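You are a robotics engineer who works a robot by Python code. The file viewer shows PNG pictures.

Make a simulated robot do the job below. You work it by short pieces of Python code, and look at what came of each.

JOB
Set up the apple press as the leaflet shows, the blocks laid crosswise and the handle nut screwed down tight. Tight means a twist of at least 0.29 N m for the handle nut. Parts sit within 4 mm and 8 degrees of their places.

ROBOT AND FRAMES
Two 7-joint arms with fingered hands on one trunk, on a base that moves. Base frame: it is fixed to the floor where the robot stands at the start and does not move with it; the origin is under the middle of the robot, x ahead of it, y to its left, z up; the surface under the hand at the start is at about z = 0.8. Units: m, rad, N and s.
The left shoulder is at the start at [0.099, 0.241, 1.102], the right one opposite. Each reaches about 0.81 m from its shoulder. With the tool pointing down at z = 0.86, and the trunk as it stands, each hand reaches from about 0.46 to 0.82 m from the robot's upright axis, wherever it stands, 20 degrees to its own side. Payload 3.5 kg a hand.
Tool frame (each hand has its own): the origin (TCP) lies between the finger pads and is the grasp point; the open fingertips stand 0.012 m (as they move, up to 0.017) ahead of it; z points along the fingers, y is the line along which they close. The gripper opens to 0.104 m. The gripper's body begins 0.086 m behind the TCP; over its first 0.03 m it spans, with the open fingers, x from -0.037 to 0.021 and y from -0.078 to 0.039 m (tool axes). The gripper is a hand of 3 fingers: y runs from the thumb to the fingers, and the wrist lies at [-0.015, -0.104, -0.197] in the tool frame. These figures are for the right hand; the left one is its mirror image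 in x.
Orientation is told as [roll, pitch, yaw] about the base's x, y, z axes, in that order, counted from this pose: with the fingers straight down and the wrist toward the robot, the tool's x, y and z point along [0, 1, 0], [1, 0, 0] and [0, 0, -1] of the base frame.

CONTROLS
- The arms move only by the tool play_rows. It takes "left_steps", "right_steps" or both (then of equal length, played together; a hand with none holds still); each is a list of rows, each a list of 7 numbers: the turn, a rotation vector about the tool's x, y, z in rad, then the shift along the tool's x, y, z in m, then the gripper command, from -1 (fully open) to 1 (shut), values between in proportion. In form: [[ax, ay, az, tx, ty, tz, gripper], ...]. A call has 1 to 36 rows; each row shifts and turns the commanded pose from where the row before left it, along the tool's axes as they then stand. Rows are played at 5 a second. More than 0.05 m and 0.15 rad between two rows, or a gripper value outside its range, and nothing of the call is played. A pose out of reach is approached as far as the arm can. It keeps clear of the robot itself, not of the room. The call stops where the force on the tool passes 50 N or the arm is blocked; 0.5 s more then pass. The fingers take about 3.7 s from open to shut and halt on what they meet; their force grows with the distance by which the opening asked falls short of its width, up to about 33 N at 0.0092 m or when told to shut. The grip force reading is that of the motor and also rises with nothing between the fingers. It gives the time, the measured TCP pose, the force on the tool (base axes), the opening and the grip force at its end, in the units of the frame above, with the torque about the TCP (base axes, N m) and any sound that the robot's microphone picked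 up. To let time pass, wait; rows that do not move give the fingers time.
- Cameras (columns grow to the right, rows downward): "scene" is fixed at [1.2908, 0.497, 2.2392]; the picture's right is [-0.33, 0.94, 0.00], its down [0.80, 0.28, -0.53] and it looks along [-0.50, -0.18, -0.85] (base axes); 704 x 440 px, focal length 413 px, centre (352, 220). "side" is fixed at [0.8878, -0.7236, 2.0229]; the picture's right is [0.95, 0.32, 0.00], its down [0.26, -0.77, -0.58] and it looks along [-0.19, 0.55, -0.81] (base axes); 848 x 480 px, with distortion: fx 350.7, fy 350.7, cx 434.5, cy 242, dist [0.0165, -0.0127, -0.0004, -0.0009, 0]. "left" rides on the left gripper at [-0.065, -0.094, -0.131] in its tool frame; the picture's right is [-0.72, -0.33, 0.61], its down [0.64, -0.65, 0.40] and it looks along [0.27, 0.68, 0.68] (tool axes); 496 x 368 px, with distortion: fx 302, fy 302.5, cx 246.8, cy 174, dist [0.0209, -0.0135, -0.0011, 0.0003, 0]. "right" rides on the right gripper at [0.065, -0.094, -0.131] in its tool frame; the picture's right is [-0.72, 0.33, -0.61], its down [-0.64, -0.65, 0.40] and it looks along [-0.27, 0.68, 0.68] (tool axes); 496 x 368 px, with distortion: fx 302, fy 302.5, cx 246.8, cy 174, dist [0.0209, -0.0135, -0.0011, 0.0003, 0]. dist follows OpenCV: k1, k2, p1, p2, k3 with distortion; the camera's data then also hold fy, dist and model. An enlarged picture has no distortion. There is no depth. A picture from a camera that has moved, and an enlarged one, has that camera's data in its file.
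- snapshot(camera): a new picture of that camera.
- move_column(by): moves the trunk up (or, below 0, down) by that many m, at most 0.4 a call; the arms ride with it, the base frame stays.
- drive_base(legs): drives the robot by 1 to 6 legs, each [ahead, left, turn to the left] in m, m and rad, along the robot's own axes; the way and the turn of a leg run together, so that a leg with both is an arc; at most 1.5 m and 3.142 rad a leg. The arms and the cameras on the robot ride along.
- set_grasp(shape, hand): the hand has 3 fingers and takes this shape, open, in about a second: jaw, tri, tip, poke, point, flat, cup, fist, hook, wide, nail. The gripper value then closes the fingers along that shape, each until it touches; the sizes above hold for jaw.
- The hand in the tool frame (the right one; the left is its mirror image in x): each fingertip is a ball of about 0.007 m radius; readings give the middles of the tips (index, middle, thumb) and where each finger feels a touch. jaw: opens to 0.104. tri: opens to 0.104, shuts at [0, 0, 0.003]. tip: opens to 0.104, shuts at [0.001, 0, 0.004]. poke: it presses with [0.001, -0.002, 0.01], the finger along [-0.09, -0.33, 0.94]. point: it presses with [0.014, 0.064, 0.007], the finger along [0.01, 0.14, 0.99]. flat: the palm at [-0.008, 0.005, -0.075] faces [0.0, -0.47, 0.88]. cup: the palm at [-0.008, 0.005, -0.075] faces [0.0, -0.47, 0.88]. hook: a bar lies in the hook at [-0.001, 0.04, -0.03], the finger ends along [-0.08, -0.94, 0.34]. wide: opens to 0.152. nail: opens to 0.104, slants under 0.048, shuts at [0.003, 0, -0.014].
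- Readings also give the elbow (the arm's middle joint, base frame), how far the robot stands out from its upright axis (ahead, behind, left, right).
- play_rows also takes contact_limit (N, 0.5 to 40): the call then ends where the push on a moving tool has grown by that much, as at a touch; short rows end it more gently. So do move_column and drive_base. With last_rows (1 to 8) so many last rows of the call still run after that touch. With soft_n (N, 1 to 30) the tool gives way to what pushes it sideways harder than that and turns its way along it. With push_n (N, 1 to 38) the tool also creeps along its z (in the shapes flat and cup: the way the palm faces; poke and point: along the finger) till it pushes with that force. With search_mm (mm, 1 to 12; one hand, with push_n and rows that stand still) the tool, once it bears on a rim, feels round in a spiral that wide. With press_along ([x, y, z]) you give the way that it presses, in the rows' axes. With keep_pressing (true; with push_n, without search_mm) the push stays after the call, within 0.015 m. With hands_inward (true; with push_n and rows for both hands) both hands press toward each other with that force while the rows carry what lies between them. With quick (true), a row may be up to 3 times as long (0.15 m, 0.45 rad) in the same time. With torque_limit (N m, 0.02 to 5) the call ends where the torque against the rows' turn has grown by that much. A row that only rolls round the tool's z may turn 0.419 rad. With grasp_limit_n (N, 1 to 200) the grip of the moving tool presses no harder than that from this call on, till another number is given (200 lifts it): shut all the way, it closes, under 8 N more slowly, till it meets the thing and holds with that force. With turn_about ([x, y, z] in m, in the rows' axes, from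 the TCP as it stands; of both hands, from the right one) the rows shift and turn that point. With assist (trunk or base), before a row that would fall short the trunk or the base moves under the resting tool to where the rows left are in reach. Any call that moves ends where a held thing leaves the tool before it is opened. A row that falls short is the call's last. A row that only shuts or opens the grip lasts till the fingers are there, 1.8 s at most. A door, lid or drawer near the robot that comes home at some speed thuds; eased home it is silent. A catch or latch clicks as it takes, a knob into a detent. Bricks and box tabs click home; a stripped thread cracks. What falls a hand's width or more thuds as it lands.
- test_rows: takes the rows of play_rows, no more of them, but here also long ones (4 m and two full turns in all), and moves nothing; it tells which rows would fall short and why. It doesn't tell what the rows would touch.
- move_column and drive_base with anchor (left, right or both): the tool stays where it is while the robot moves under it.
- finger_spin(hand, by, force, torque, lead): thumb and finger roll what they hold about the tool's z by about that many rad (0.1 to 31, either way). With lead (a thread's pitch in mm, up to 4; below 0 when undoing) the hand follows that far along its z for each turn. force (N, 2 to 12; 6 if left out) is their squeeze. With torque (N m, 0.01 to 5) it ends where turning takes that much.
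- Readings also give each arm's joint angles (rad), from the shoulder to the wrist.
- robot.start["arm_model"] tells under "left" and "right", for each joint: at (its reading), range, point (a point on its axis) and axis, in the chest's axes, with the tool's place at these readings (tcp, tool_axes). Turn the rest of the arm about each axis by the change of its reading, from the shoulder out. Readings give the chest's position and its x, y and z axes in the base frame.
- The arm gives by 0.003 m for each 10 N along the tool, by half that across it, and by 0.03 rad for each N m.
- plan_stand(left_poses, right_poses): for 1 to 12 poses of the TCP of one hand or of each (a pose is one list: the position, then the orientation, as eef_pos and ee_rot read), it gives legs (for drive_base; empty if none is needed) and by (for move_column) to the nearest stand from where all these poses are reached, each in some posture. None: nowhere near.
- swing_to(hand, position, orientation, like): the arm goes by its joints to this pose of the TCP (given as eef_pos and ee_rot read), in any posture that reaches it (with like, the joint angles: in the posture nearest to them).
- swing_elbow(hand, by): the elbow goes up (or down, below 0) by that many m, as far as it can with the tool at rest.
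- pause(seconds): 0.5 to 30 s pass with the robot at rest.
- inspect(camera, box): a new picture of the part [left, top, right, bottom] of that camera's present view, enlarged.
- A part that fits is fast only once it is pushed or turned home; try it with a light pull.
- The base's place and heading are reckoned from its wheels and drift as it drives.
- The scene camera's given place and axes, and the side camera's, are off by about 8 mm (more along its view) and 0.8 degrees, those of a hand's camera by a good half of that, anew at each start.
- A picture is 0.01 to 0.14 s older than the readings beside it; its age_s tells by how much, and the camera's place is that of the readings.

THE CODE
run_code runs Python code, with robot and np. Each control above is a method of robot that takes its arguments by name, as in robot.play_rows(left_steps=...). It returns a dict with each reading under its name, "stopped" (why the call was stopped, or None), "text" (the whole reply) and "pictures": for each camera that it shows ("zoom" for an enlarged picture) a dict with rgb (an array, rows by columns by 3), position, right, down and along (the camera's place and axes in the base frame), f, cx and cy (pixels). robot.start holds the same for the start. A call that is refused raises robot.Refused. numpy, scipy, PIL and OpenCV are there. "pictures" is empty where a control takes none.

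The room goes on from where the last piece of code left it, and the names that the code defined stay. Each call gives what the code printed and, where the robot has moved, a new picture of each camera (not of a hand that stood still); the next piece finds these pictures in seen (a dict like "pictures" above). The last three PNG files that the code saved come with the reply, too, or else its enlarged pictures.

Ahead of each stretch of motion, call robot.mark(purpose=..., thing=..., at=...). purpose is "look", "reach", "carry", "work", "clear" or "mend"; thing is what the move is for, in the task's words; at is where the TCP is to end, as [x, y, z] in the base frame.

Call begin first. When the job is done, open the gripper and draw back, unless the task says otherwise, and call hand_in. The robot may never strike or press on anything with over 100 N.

Request:
begin()

```text
The code runs in /workdir/runs/start0.
t: 0.0
left_eef_pos: [0.5386, 0.0731, 1.1724]
left_ee_rot: [0.0, 0.002, 0.0]
left_contact_force: [0.3, -0.3, 0.3]
left_ft_torque: [0.03, 0.02, 0.0]
left_grip_width: 0.1033
left_gripper_force: 0.1
left_shape: jaw
left_fingertips: [[-0.0062, 0.0583, 0.0034], [0.0114, 0.0593, 0.0039], [-0.0003, -0.0586, 0.002]]
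left_joint angles: [2.058, 0.276, -0.979, 1.546, 1.152, -2.011, 1.066]
left_elbow: [0.3809, 0.2975, 1.1949]
right_eef_pos: [0.4589, -0.3338, 1.1219]
right_ee_rot: [0.0, -0.001, 0.001]
right_contact_force: [0.7, -0.8, -0.5]
right_ft_torque: [0.01, 0.02, -0.01]
right_grip_width: 0.1037
right_gripper_force: 0.1
right_shape: jaw
right_fingertips: [[0.0064, 0.0577, 0.0029], [-0.0116, 0.0593, 0.0043], [-0.0005, -0.0585, 0.002]]
right_joint angles: [1.635, 1.077, -0.504, 2.049, 1.388, -2.011, 0.737]
right_elbow: [0.2562, -0.5001, 1.1036]
trunk travel left (down, up): [-0.2, 0.554]
robot x, y, heading: [-0.0021, -0.0026, 0.0]
stands out: [0.615, 0.24, 0.372, 0.576]
chest position: [0.079, -0.0002, 1.107]
chest axes: [[0.9753, 0.0, -0.2209], [0.0, 1.0, 0.0], [0.2209, 0.0, 0.9753]]
at 0 s; pictures: scene, right, left, side
```

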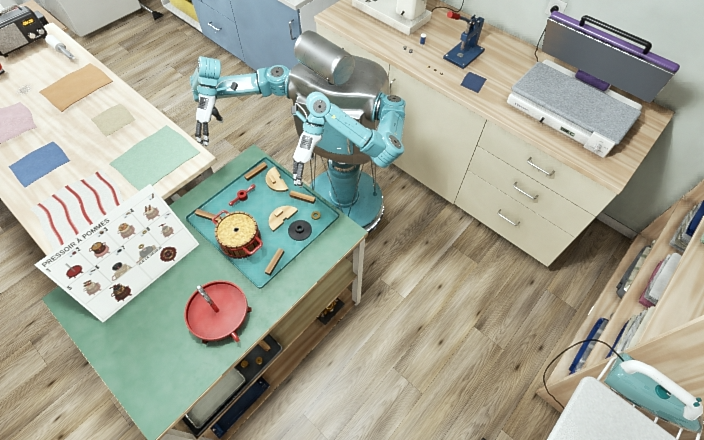

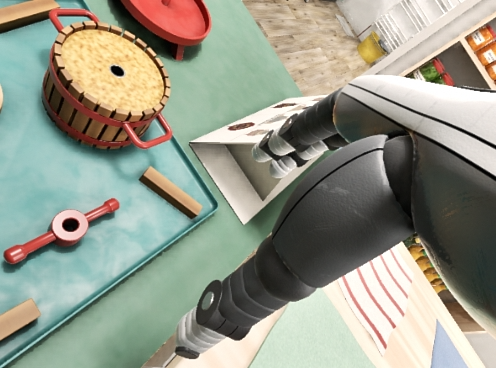

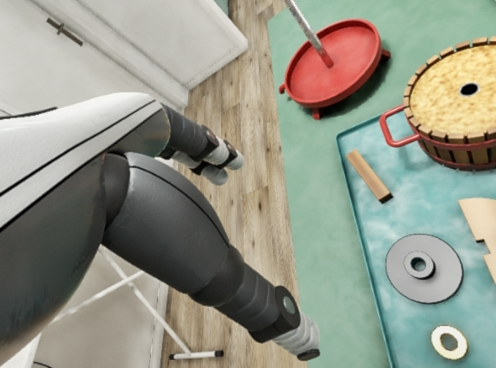

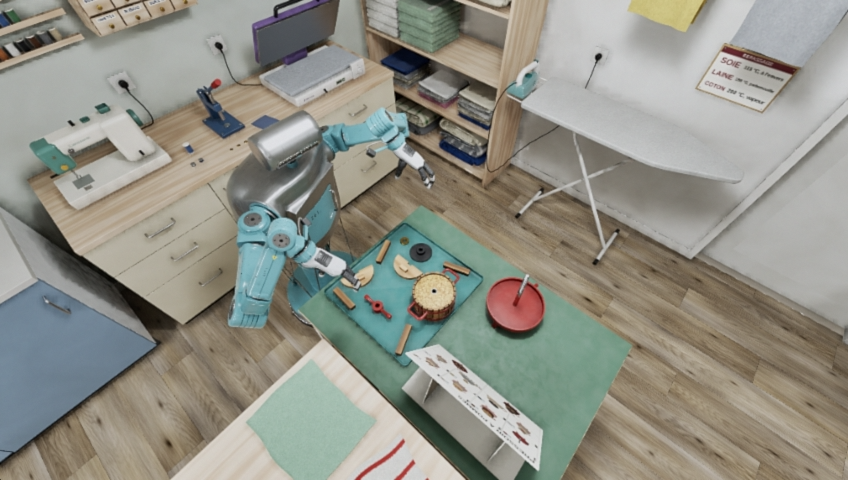

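```python
from PIL import Image
def save(p,name,scale=1):
    im=Image.fromarray(p['rgb'] if isinstance(p,dict) else p)
    if scale!=1: im=im.resize((int(im.width*scale),int(im.height*scale)),Image.LANCZOS)
    im.save(name)
r=robot.inspect(camera='scene',box=[25,175,215,330]); print(r['text']); z1=r['pictures']['zoom']; print(z1['rgb'].shape, {k:v for k,v in z1.items() if k!='rgb'})
save(z1,'a.png',2)
r=robot.inspect(camera='scene',box=[175,145,355,300]); z2=r['pictures']['zoom']; save(z2,'b.png',2)
r=robot.inspect(camera='side',box=[315,210,555,380]); z3=r['pictures']['zoom']; save(z3,'c.png',2)
print(robot.start.keys())
print(robot.start['arm_model'])
```

```text
2.84 times; it has an f, cx and cy of its own
(440, 704, 3) {'position': array([1.2908, 0.497 , 2.2392]), 'right': array([-0.3325,  0.9431,  0.    ]), 'down': array([ 0.7977,  0.2813, -0.5334]), 'along': array([-0.5031, -0.1774, -0.8458]), 'f': 1171.1, 'cx': 999.2, 'cy': 127.7, 'age_s': 0.032}
dict_keys(['stopped', 'text', 't', 'left_eef_pos', 'left_ee_rot', 'left_contact_force', 'left_ft_torque', 'left_grip_width', 'left_gripper_force', 'left_shape', 'left_fingertips', 'left_joint angles', 'left_elbow', 'right_eef_pos', 'right_ee_rot', 'right_contact_force', 'right_ft_torque', 'right_grip_width', 'right_gripper_force', 'right_shape', 'right_fingertips', 'right_joint angles', 'right_elbow', 'trunk travel left (down, up)', 'robot x, y, heading', 'stands out', 'chest position', 'chest axes', 'pictures', 'arm_model'])
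{'left': {'at': [2.05792, 0.27524, -0.97913, 1.54689, 1.15209, -2.0101, 1.0657], 'range': [[-1.15192, 2.96706], [-0.40143, 2.56563], [-2.56563, 2.56563], [0.03491, 2.51327], [-2.86234, 2.86234], [-2.00713, 2.00713], [-3.00197, 3.00197]], 'point': [[0.02, 0.1735, 0.0], [0.02, 0.2405, 0.0], [0.0969, 0.2651, 0.0408], [0.2747, 0.2995, 0.153], [0.2955, 0.2373, 0.2198], [0.2877, 0.0874, 0.3351], [0.3297, 0.0874, 0.2996]], 'axis': [[0.0, -1.0, 0.0], [-0.468, 0.0, 0.8837], [-0.8504, -0.2718, -0.4504], [0.5224, -0.5367, -0.6626], [0.0413, 0.792, -0.6091], [-0.5657, -0.484, -0.6677], [-0.763, 0.0, 0.6464]], 'slides': [False, False, False, False, False, False, False], 'tcp': [0.433, 0.0723, 0.1657], 'tool_axes': [[-0.0001, 1.0, 0.0], [0.9754, 0.0001, 0.2203], [0.2203, 0.0, -0.9754]]}, 'right': {'at': [1.63625, 1.07617, -0.50423, 2.04814, 1.38771, -2.0101, 0.73583], 'range': [[-1.15192, 2.96706], [-0.40143, 2.56563], [-2.56563, 2.56563], [0.03491, 2.51327], [-2.86234, 2.86234], [-2.00713, 2.00713], [-3.00197, 3.00197]], 'point': [[0.02, -0.1735, 0.0], [0.02, -0.2405, 0.0], [0.0629, -0.3202, 0.0028], [0.1734, -0.4994, 0.0353], [0.2, -0.4646, 0.118], [0.2206, -0.3495, 0.2669], [0.2625, -0.3495, 0.2313]], 'axis': [[0.0, -1.0, 0.0], [0.0653, 0.0, -0.9979], [0.4737, -0.8801, 0.031], [-0.8005, -0.4156, 0.4318], [0.1085, 0.6081, 0.7864], [0.4339, -0.7407, 0.513], [0.7634, -0.0002, -0.6459]], 'slides': [False, False, False, False, False, False, False], 'tcp': [0.366, -0.3345, 0.0976], 'tool_axes': [[-0.0004, 1.0, -0.0007], [0.9753, 0.0005, 0.221], [0.221, -0.0006, -0.9753]]}}
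at 0 s; pictures: a.png, b.png, c.png
```

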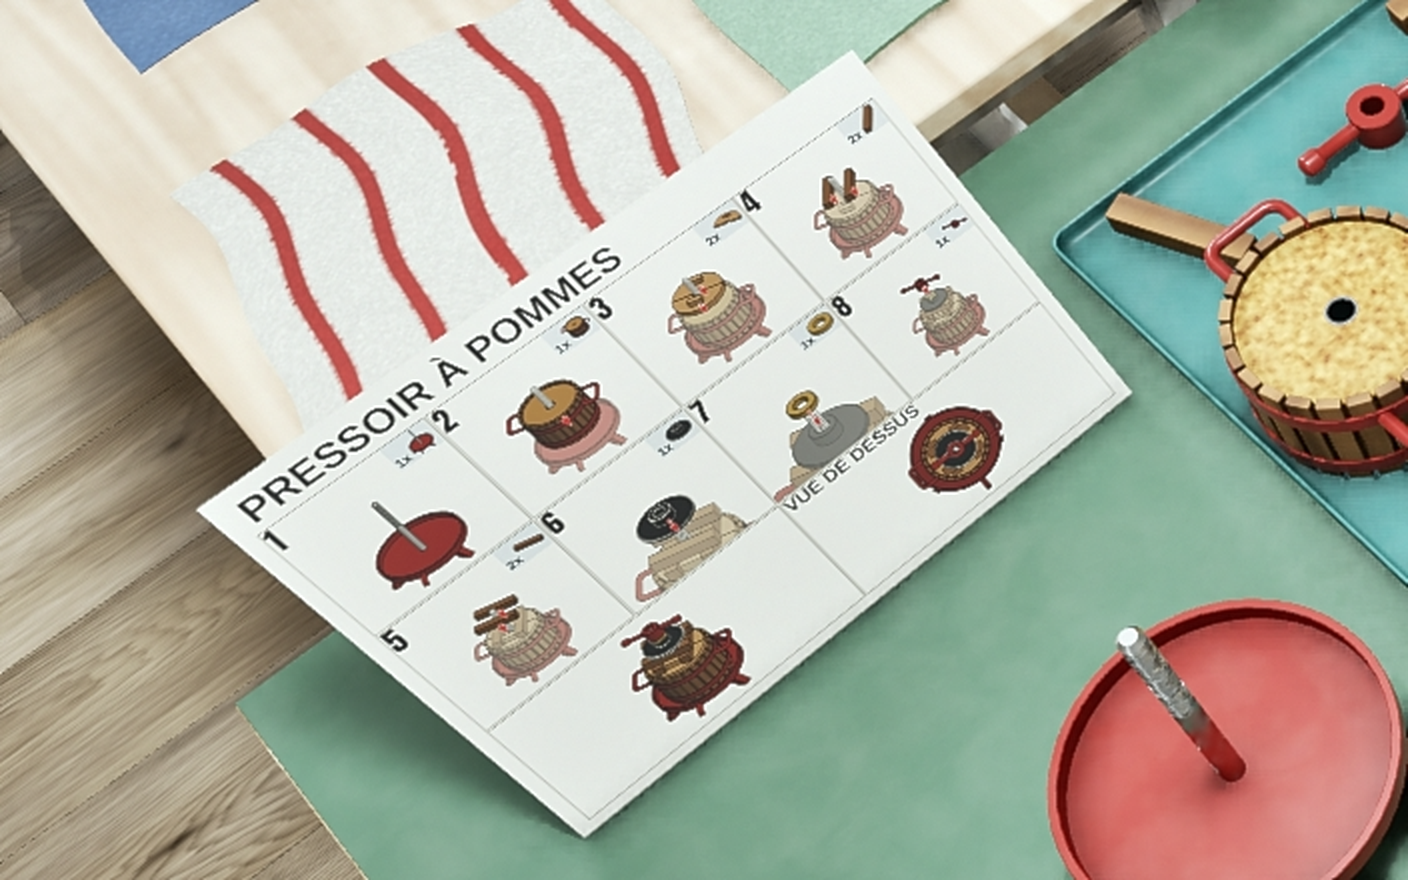

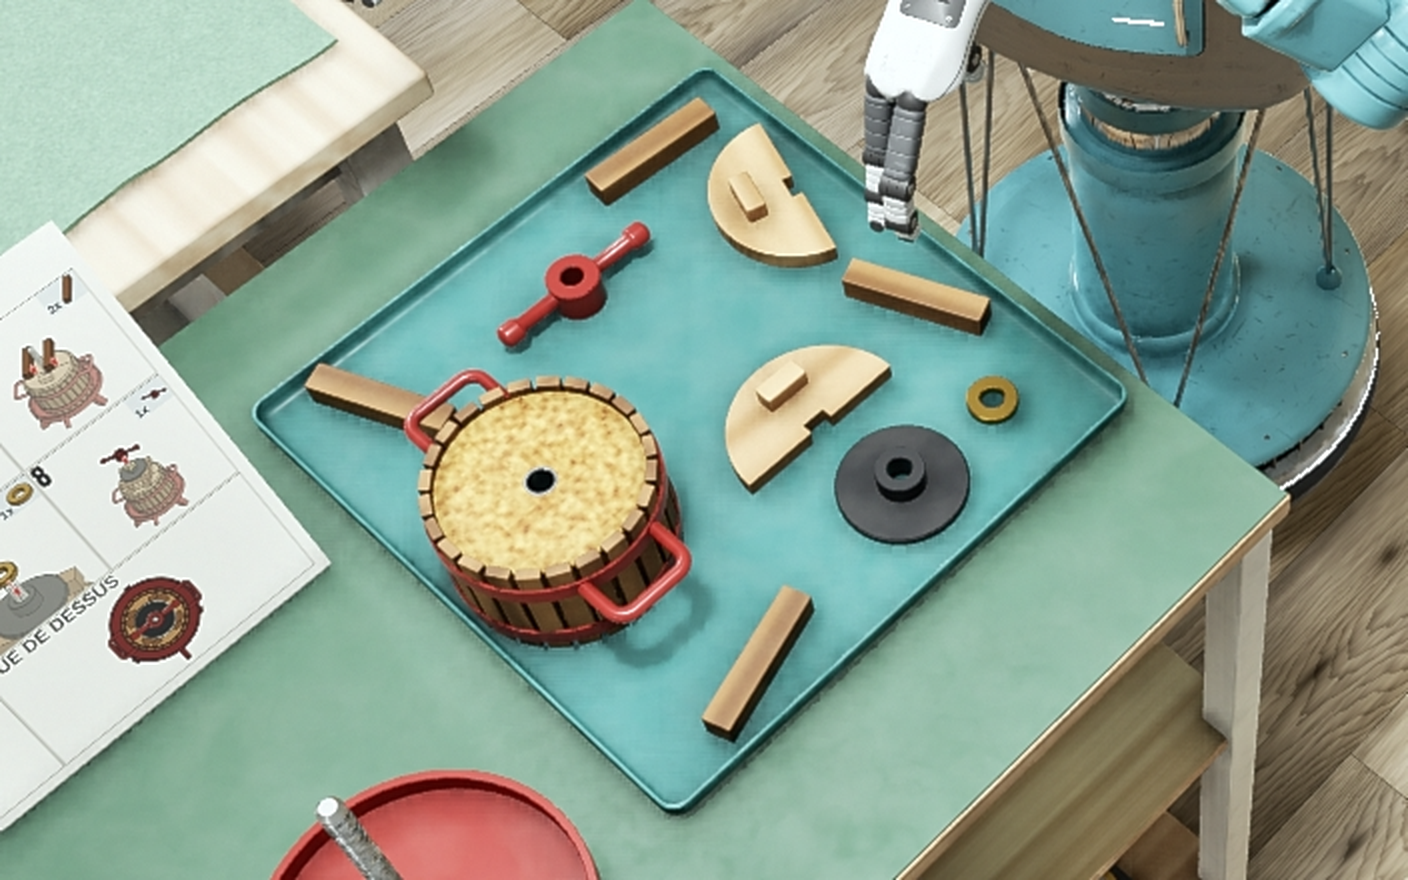

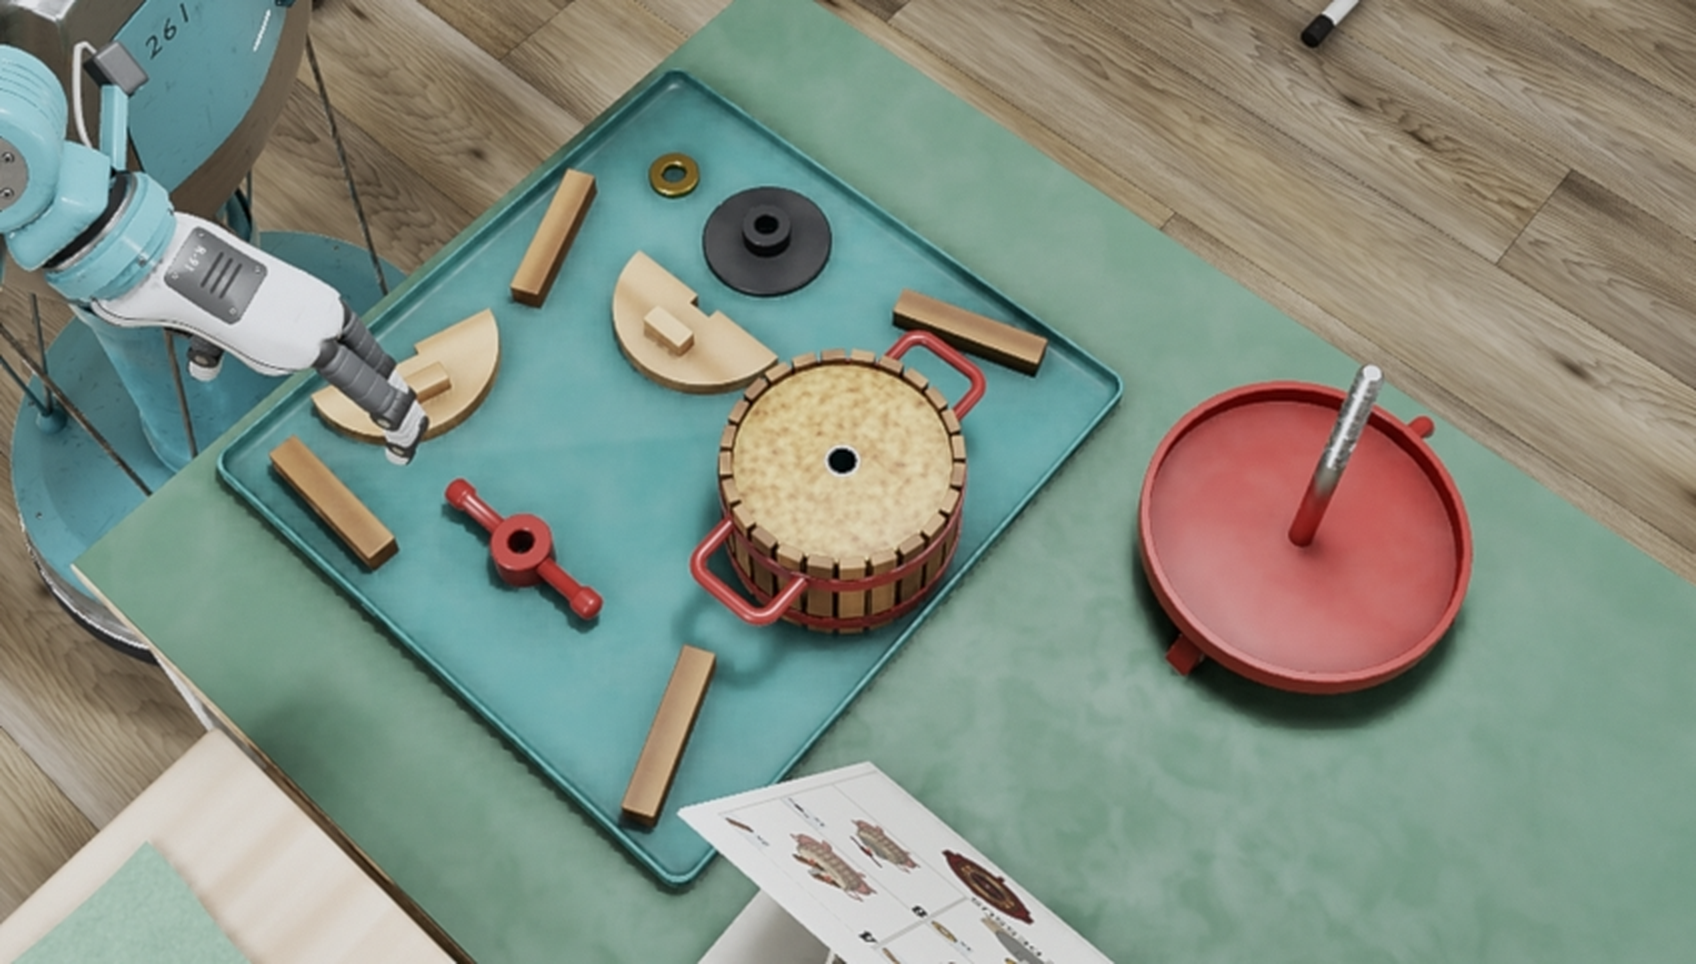

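```python
import cv2
def ray(p,u,v):
    d=np.array(p['along'])+np.array(p['right'])*(u-p['cx'])/p['f']+np.array(p['down'])*(v-p['cy'])/p.get('fy',p['f'])
    return np.array(p['position'],float),d/np.linalg.norm(d)
def ray(p,u,v):
    if p.get('dist') is not None and np.any(p['dist']):
        K=np.array([[p['f'],0,p['cx']],[0,p.get('fy',p['f']),p['cy']],[0,0,1]])
        x,y=cv2.undistortPoints(np.array([[[u,v]]],float),K,np.array(p['dist'],float))[0,0]
    else:
        x=(u-p['cx'])/p['f']; y=(v-p['cy'])/p.get('fy',p['f'])
    d=np.array(p['along'])+np.array(p['right'])*x+np.array(p['down'])*y
    return np.array(p['position'],float),d/np.linalg.norm(d)
def proj(p,X):
    X=np.atleast_2d(X)-np.array(p['position'])
    z=X@np.array(p['along']); x=X@np.array(p['right'])/z; y=X@np.array(p['down'])/z
    if p.get('dist') is not None and np.any(p['dist']):
        k1,k2,p1,p2,k3=p['dist']; r2=x*x+y*y; k=1+k1*r2+k2*r2*r2+k3*r2**3
        x,y=x*k+2*p1*x*y+p2*(r2+2*x*x), y*k+p1*(r2+2*y*y)+2*p2*x*y
    return np.stack([x*p['f']+p['cx'],y*p.get('fy',p['f'])+p['cy']],-1)
def onz(p,u,v,z):
    o,d=ray(p,u,v); return o+d*(z-o[2])/d[2]
def tri(*obs):
    A=np.zeros((3,3));b=np.zeros(3);R=[]
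    for p,u,v in obs:
        o,d=ray(p,u,v);M=np.eye(3)-np.outer(d,d);A+=M;b+=M@o;R.append((o,M))
    X=np.linalg.solve(A,b); return X,[round(float(np.linalg.norm(M@(X-o))),4) for o,M in R]
def zoom(cam,box): return robot.inspect(camera=cam,box=[float(b) for b in box])['pictures']['zoom']
np.set_printoptions(precision=4,suppress=True,linewidth=160)
# leaflet mosaic
S0=robot.start['pictures']
print({k:v for k,v in S0['side'].items() if k!='rgb'})
cor=np.array([[197,511],[851,50],[1131,392],[585,837]])/2
W,H=1800,1272
def z2s(z,uv,base): return (np.array(uv)-[z['cx'],z['cy']])/z['f']*base['f']+[base['cx'],base['cy']]
cs=z2s(z1,cor,S0['scene'])
Hm=cv2.getPerspectiveTransform(np.float32([[0,0],[W,0],[W,H],[0,H]]),np.float32(cs))
acc=np.zeros((H,W,3));cnt=np.zeros((H,W,1))
for x0 in (30,65,100):
  for y0 in (180,215,255):
    z=zoom('scene',[x0,y0,x0+112,y0+70])
    s=z['f']/S0['scene']['f']
    A=np.array([[s,0,z['cx']-s*S0['scene']['cx']],[0,s,z['cy']-s*S0['scene']['cy']],[0,0,1]])
    im=cv2.warpPerspective(z['rgb'],A@Hm,(W,H),flags=cv2.INTER_CUBIC|cv2.WARP_INVERSE_MAP)
    m=np.zeros(z['rgb'].shape[:2],np.uint8);m[3:-3,3:-3]=1
    m=cv2.warpPerspective(m,A@Hm,(W,H),flags=cv2.INTER_NEAREST|cv2.WARP_INVERSE_MAP)
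    acc+=im*m[...,None];cnt+=m[...,None]
leaf=(acc/np.maximum(cnt,1)).astype(np.uint8); save(leaf,'a.png')
print(s)
```

```text
{'position': array([ 0.8878, -0.7236,  2.0229]), 'right': array([0.9459, 0.3244, 0.    ]), 'down': array([ 0.2633, -0.7678, -0.5841]), 'along': array([-0.1895,  0.5526, -0.8116]), 'f': 350.7, 'cx': 434.5, 'cy': 242.0, 'fy': 350.7, 'dist': array([ 0.0165, -0.0127, -0.0004, -0.0009,  0.    ]), 'model': 'radial', 'age_s': 0.034}
6.285021812893843
at 0 s; pictures: a.png
```

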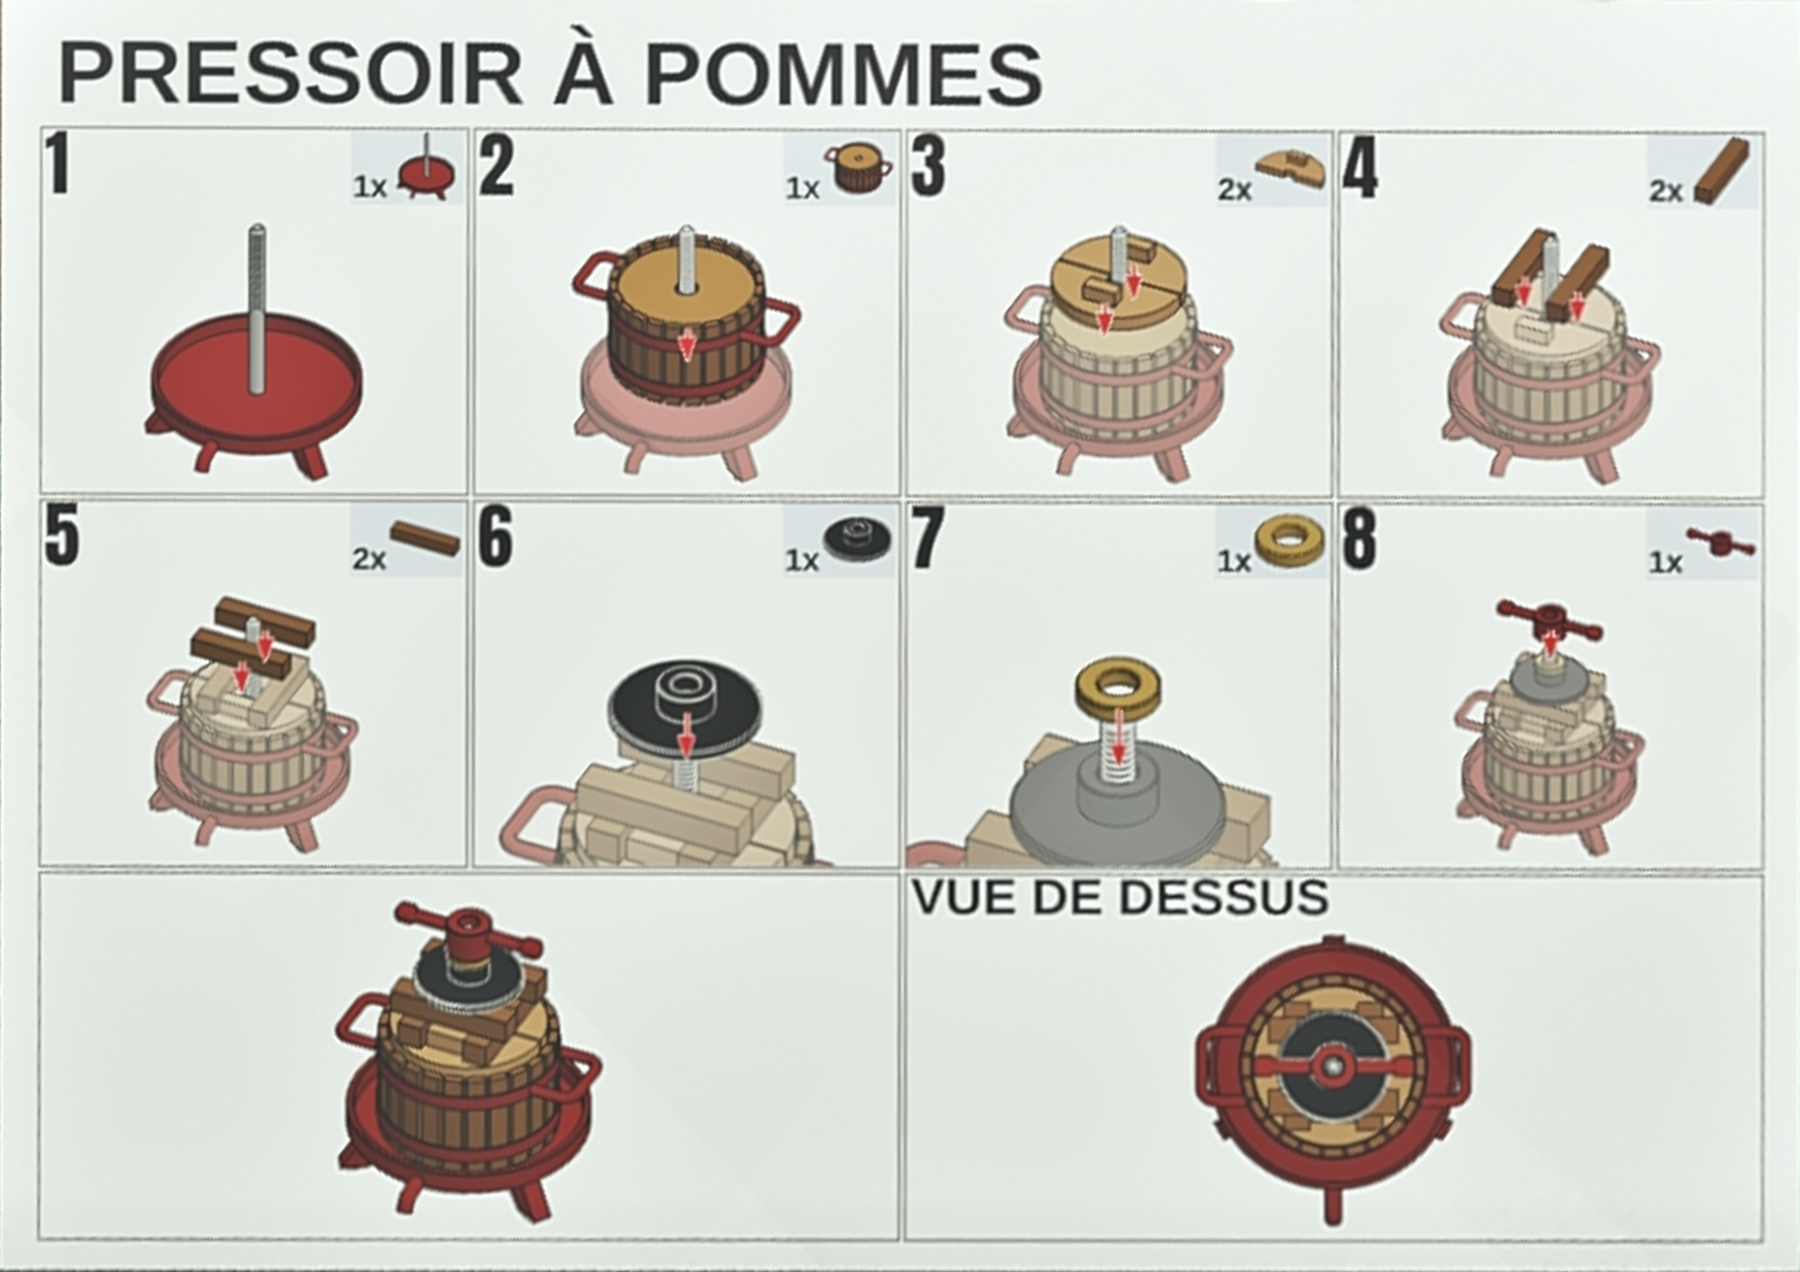

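```python
def leafcrop(x0,y0,x1,y1,sc=3,n=6):
    T=np.array([[1/sc,0,x0],[0,1/sc,y0],[0,0,1]])
    w,h=int((x1-x0)*sc),int((y1-y0)*sc)
    c=Hm@np.array([(x0+x1)/2,(y0+y1)/2,1]);c=c[:2]/c[2]
    acc=np.zeros((h,w,3));cnt=np.zeros((h,w,1))
    for i in range(n):
        j=np.random.rand(2)*3-1.5
        z=zoom('scene',[c[0]-44+j[0],c[1]-27.5+j[1],c[0]+44+j[0],c[1]+27.5+j[1]])
        s=z['f']/S0['scene']['f']
        A=np.array([[s,0,z['cx']-s*S0['scene']['cx']],[0,s,z['cy']-s*S0['scene']['cy']],[0,0,1]])
        im=cv2.warpPerspective(z['rgb'],A@Hm@T,(w,h),flags=cv2.INTER_CUBIC|cv2.WARP_INVERSE_MAP)
        m=np.zeros(z['rgb'].shape[:2],np.uint8);m[3:-3,3:-3]=1
        m=cv2.warpPerspective(m,A@Hm@T,(w,h),flags=cv2.INTER_NEAREST|cv2.WARP_INVERSE_MAP)
        acc+=im*m[...,None];cnt+=m[...,None]
    return (acc/np.maximum(cnt,1)).astype(np.uint8)
top=leafcrop(1160,915,1510,1240,4); save(top,'a.png')
save(leafcrop(300,880,650,1240,3.5),'b.png')
save(np.hstack([leafcrop(980,200,1280,500,3),leafcrop(1400,200,1700,500,3)]),'c.png')
```

```text
at 0 s; pictures: a.png, b.png, c.png
```

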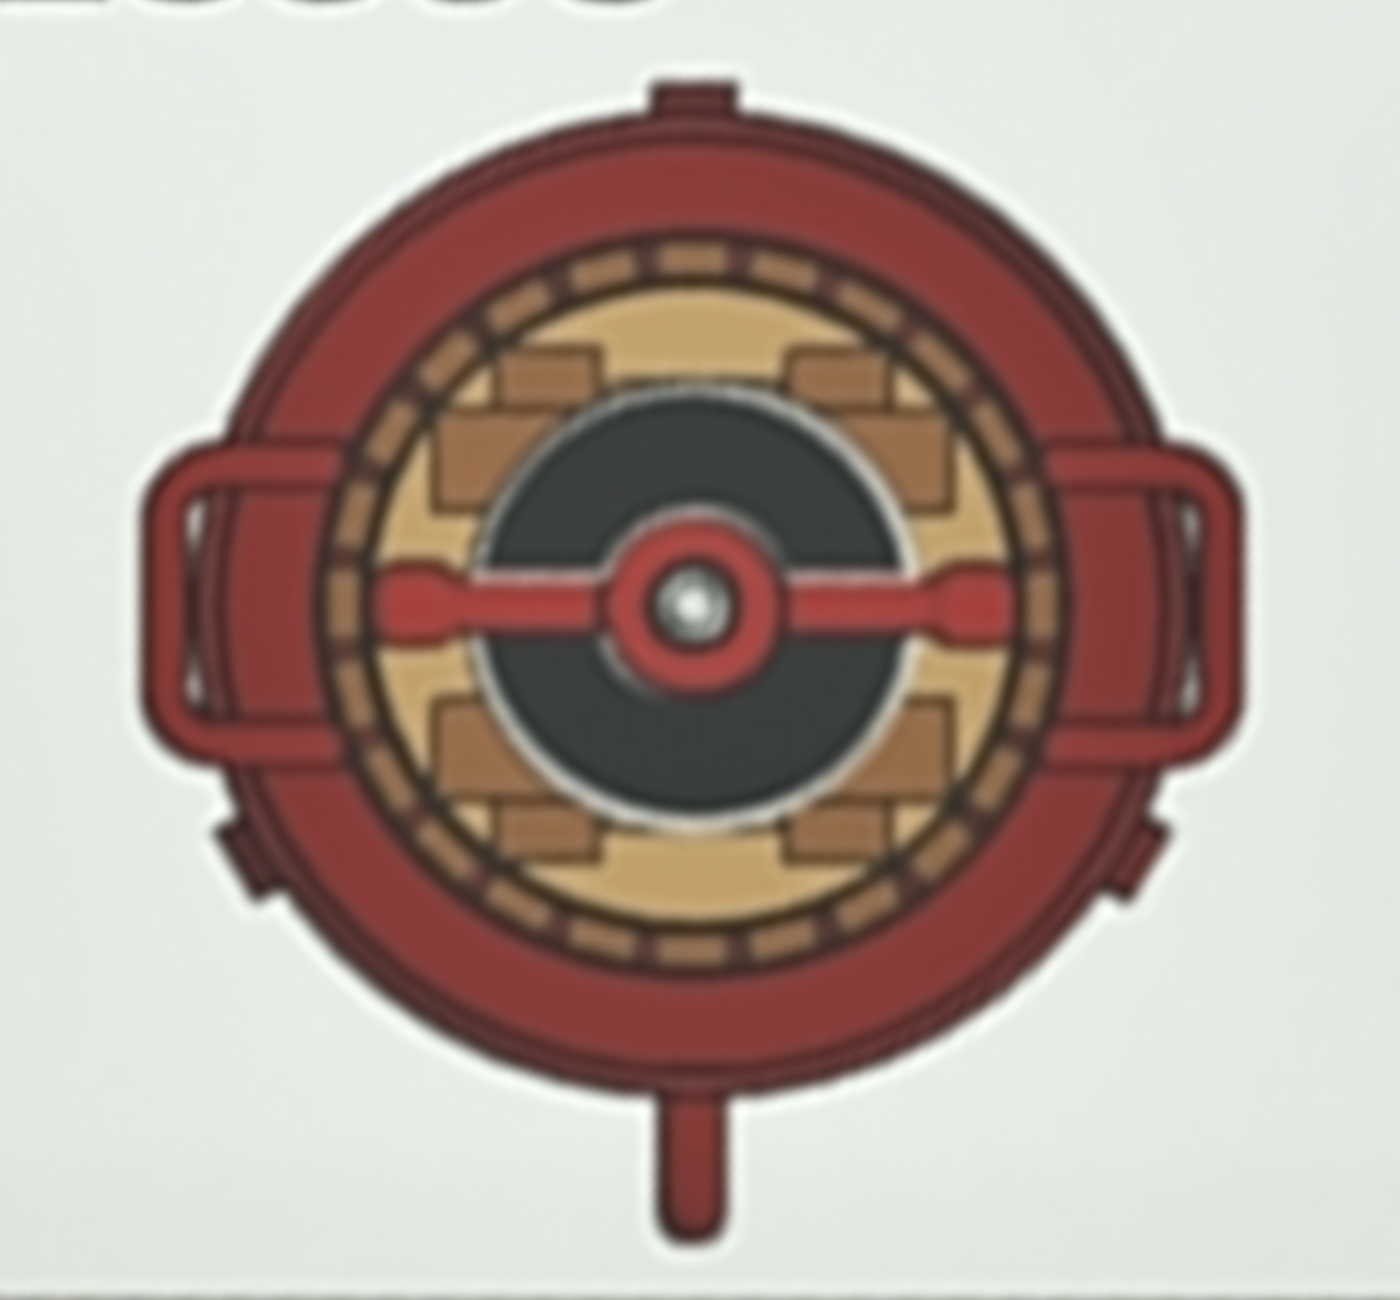

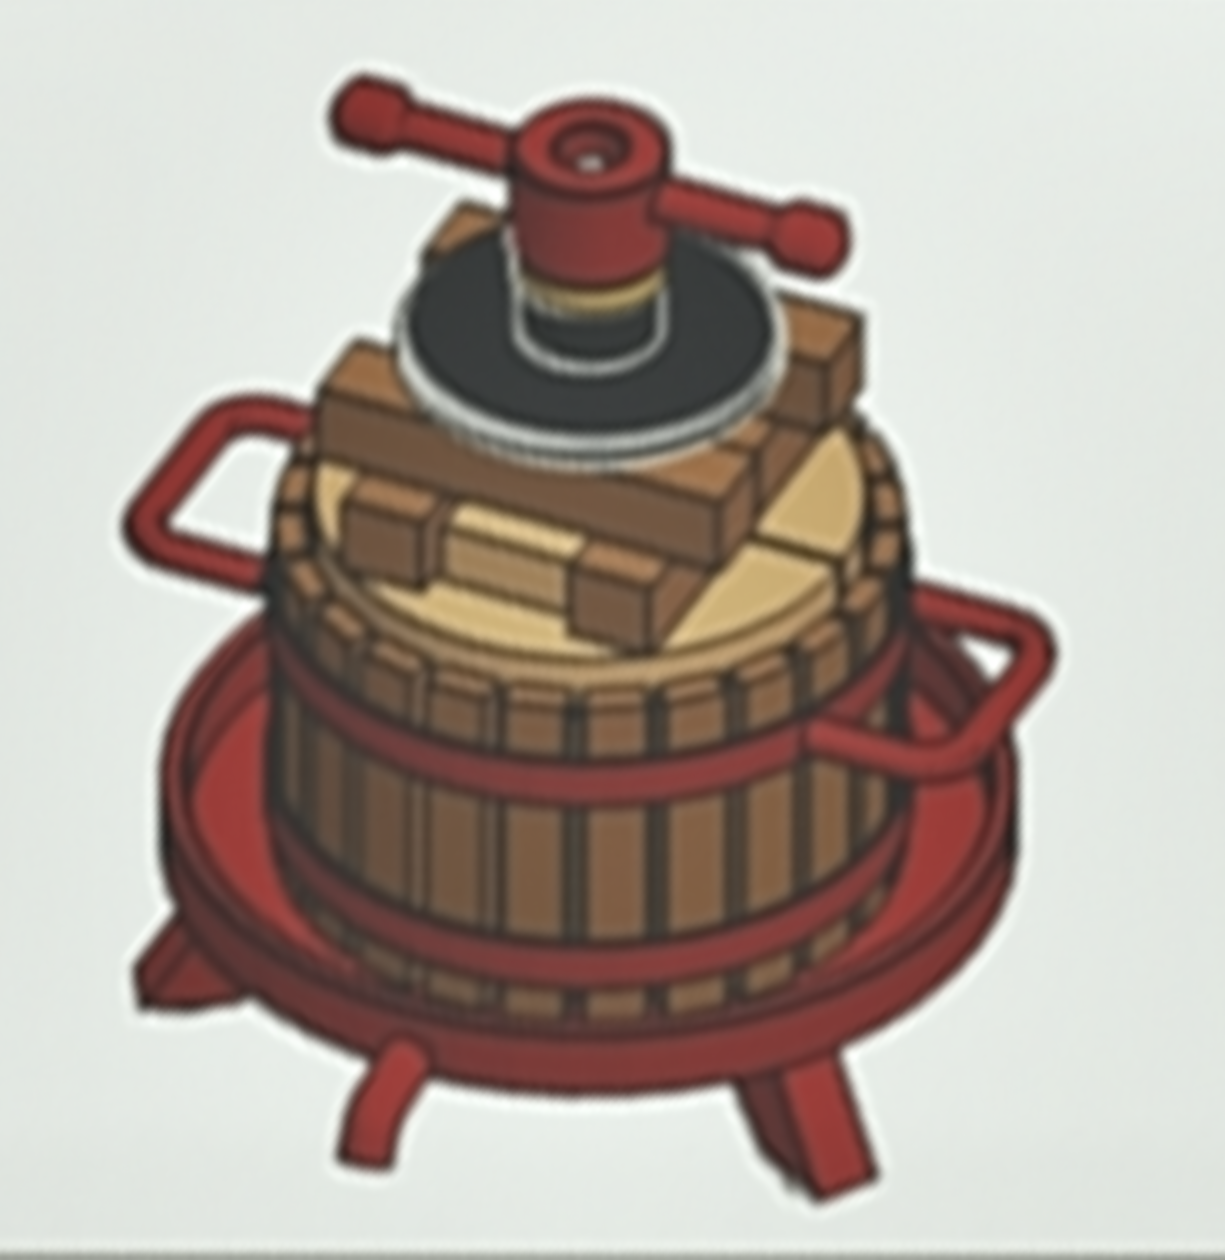

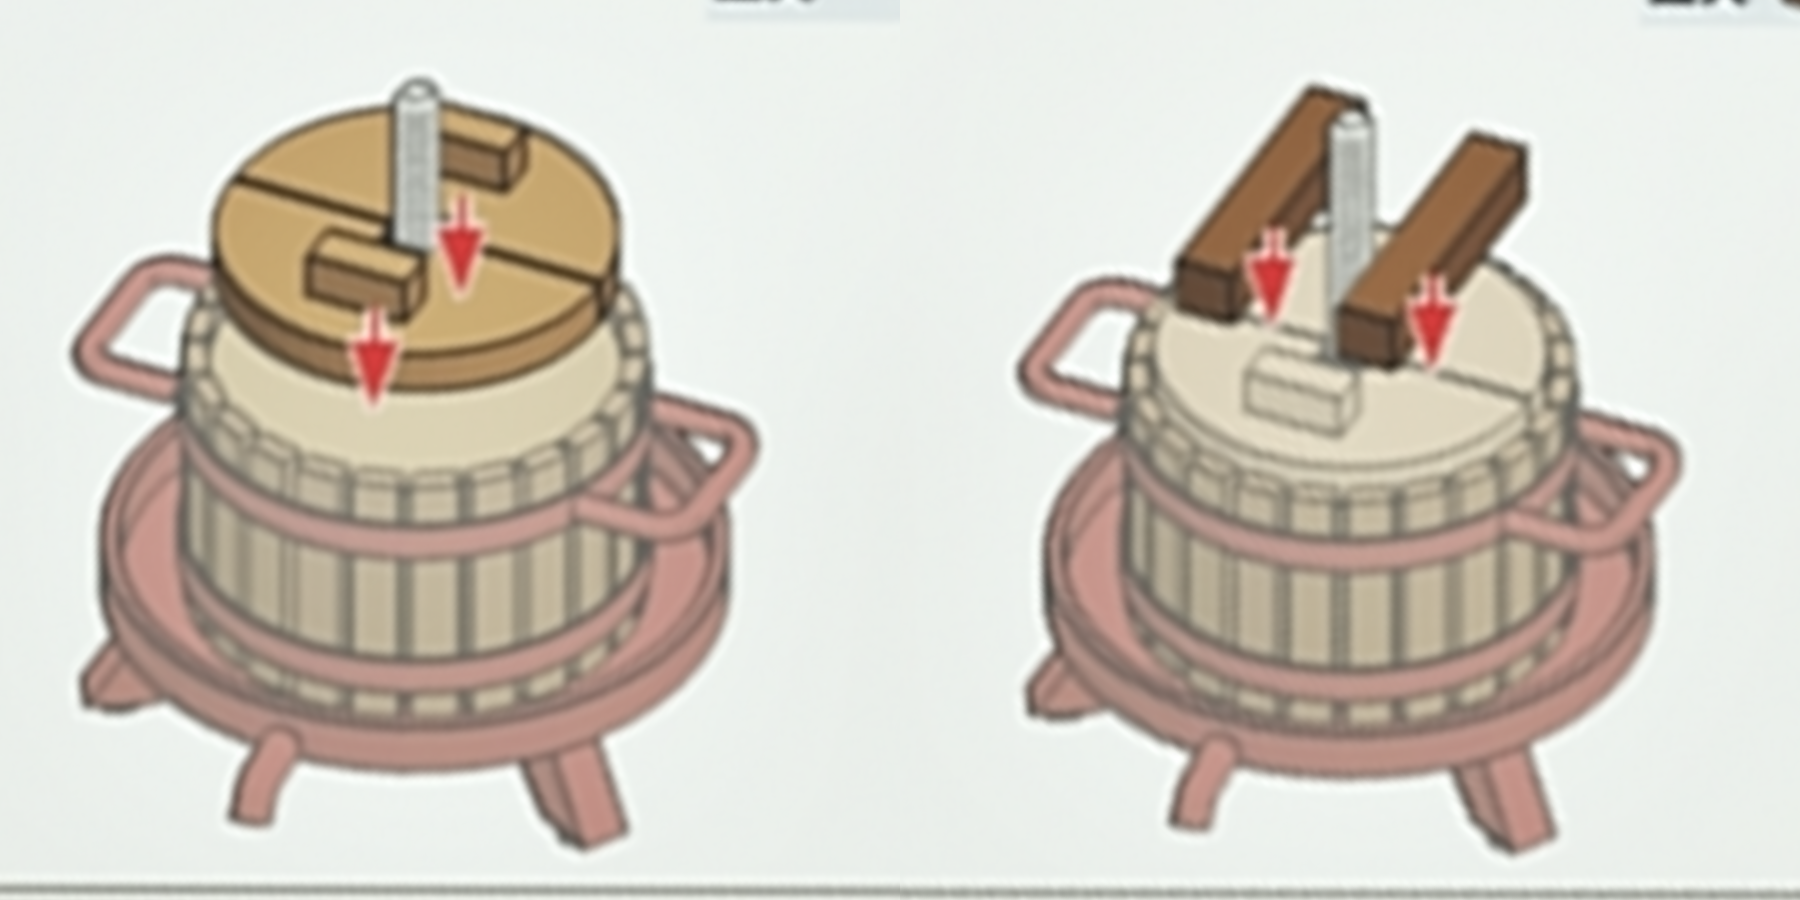

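```python
from PIL import ImageDraw
def grid(p,name,sc=2,step=50,pts=None):
    im=Image.fromarray(p['rgb']).resize((p['rgb'].shape[1]*sc,p['rgb'].shape[0]*sc),Image.BICUBIC)
    d=ImageDraw.Draw(im)
    if pts is not None:
        for u,v in proj(p,pts):
            u=(u+.5)*sc-.5;v=(v+.5)*sc-.5
            d.ellipse([u-1.2,v-1.2,u+1.2,v+1.2],fill=(0,255,0) if True else None)
    im.save(name)
Z={}
Z['sb']=zoom('scene',[160,275,272,350]); grid(Z['sb'],'a.png')
Z['db']=zoom('side',[460,268,580,340]); grid(Z['db'],'b.png')
Z['lb']=zoom('left',[255,0,415,125]); grid(Z['lb'],'c.png',3)
for k in Z: print(k,{a:b for a,b in Z[k].items() if a!='rgb'})
```

```text
sb {'position': array([1.2908, 0.497 , 2.2392]), 'right': array([-0.3325,  0.9431,  0.    ]), 'down': array([ 0.7977,  0.2813, -0.5334]), 'along': array([-0.5031, -0.1774, -0.8458]), 'f': 2420.4, 'cx': 1149.9, 'cy': -322.7, 'age_s': 0.032}
db {'position': array([ 0.8878, -0.7236,  2.0229]), 'right': array([0.9459, 0.3244, 0.    ]), 'down': array([ 0.2633, -0.7678, -0.5841]), 'along': array([-0.1895,  0.5526, -0.8116]), 'f': 2347.6, 'cx': -147.9, 'cy': -173.8, 'age_s': 0.034}
lb {'position': array([0.4431, 0.0074, 1.3031]), 'right': array([-0.3262, -0.7199, -0.6128]), 'down': array([-0.6526,  0.6404, -0.4049]), 'along': array([ 0.6839,  0.2678, -0.6786]), 'f': 899.0, 'cx': -13.0, 'cy': 513.1, 'age_s': 0.039}
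at 0 s; pictures: a.png, b.png, c.png
```

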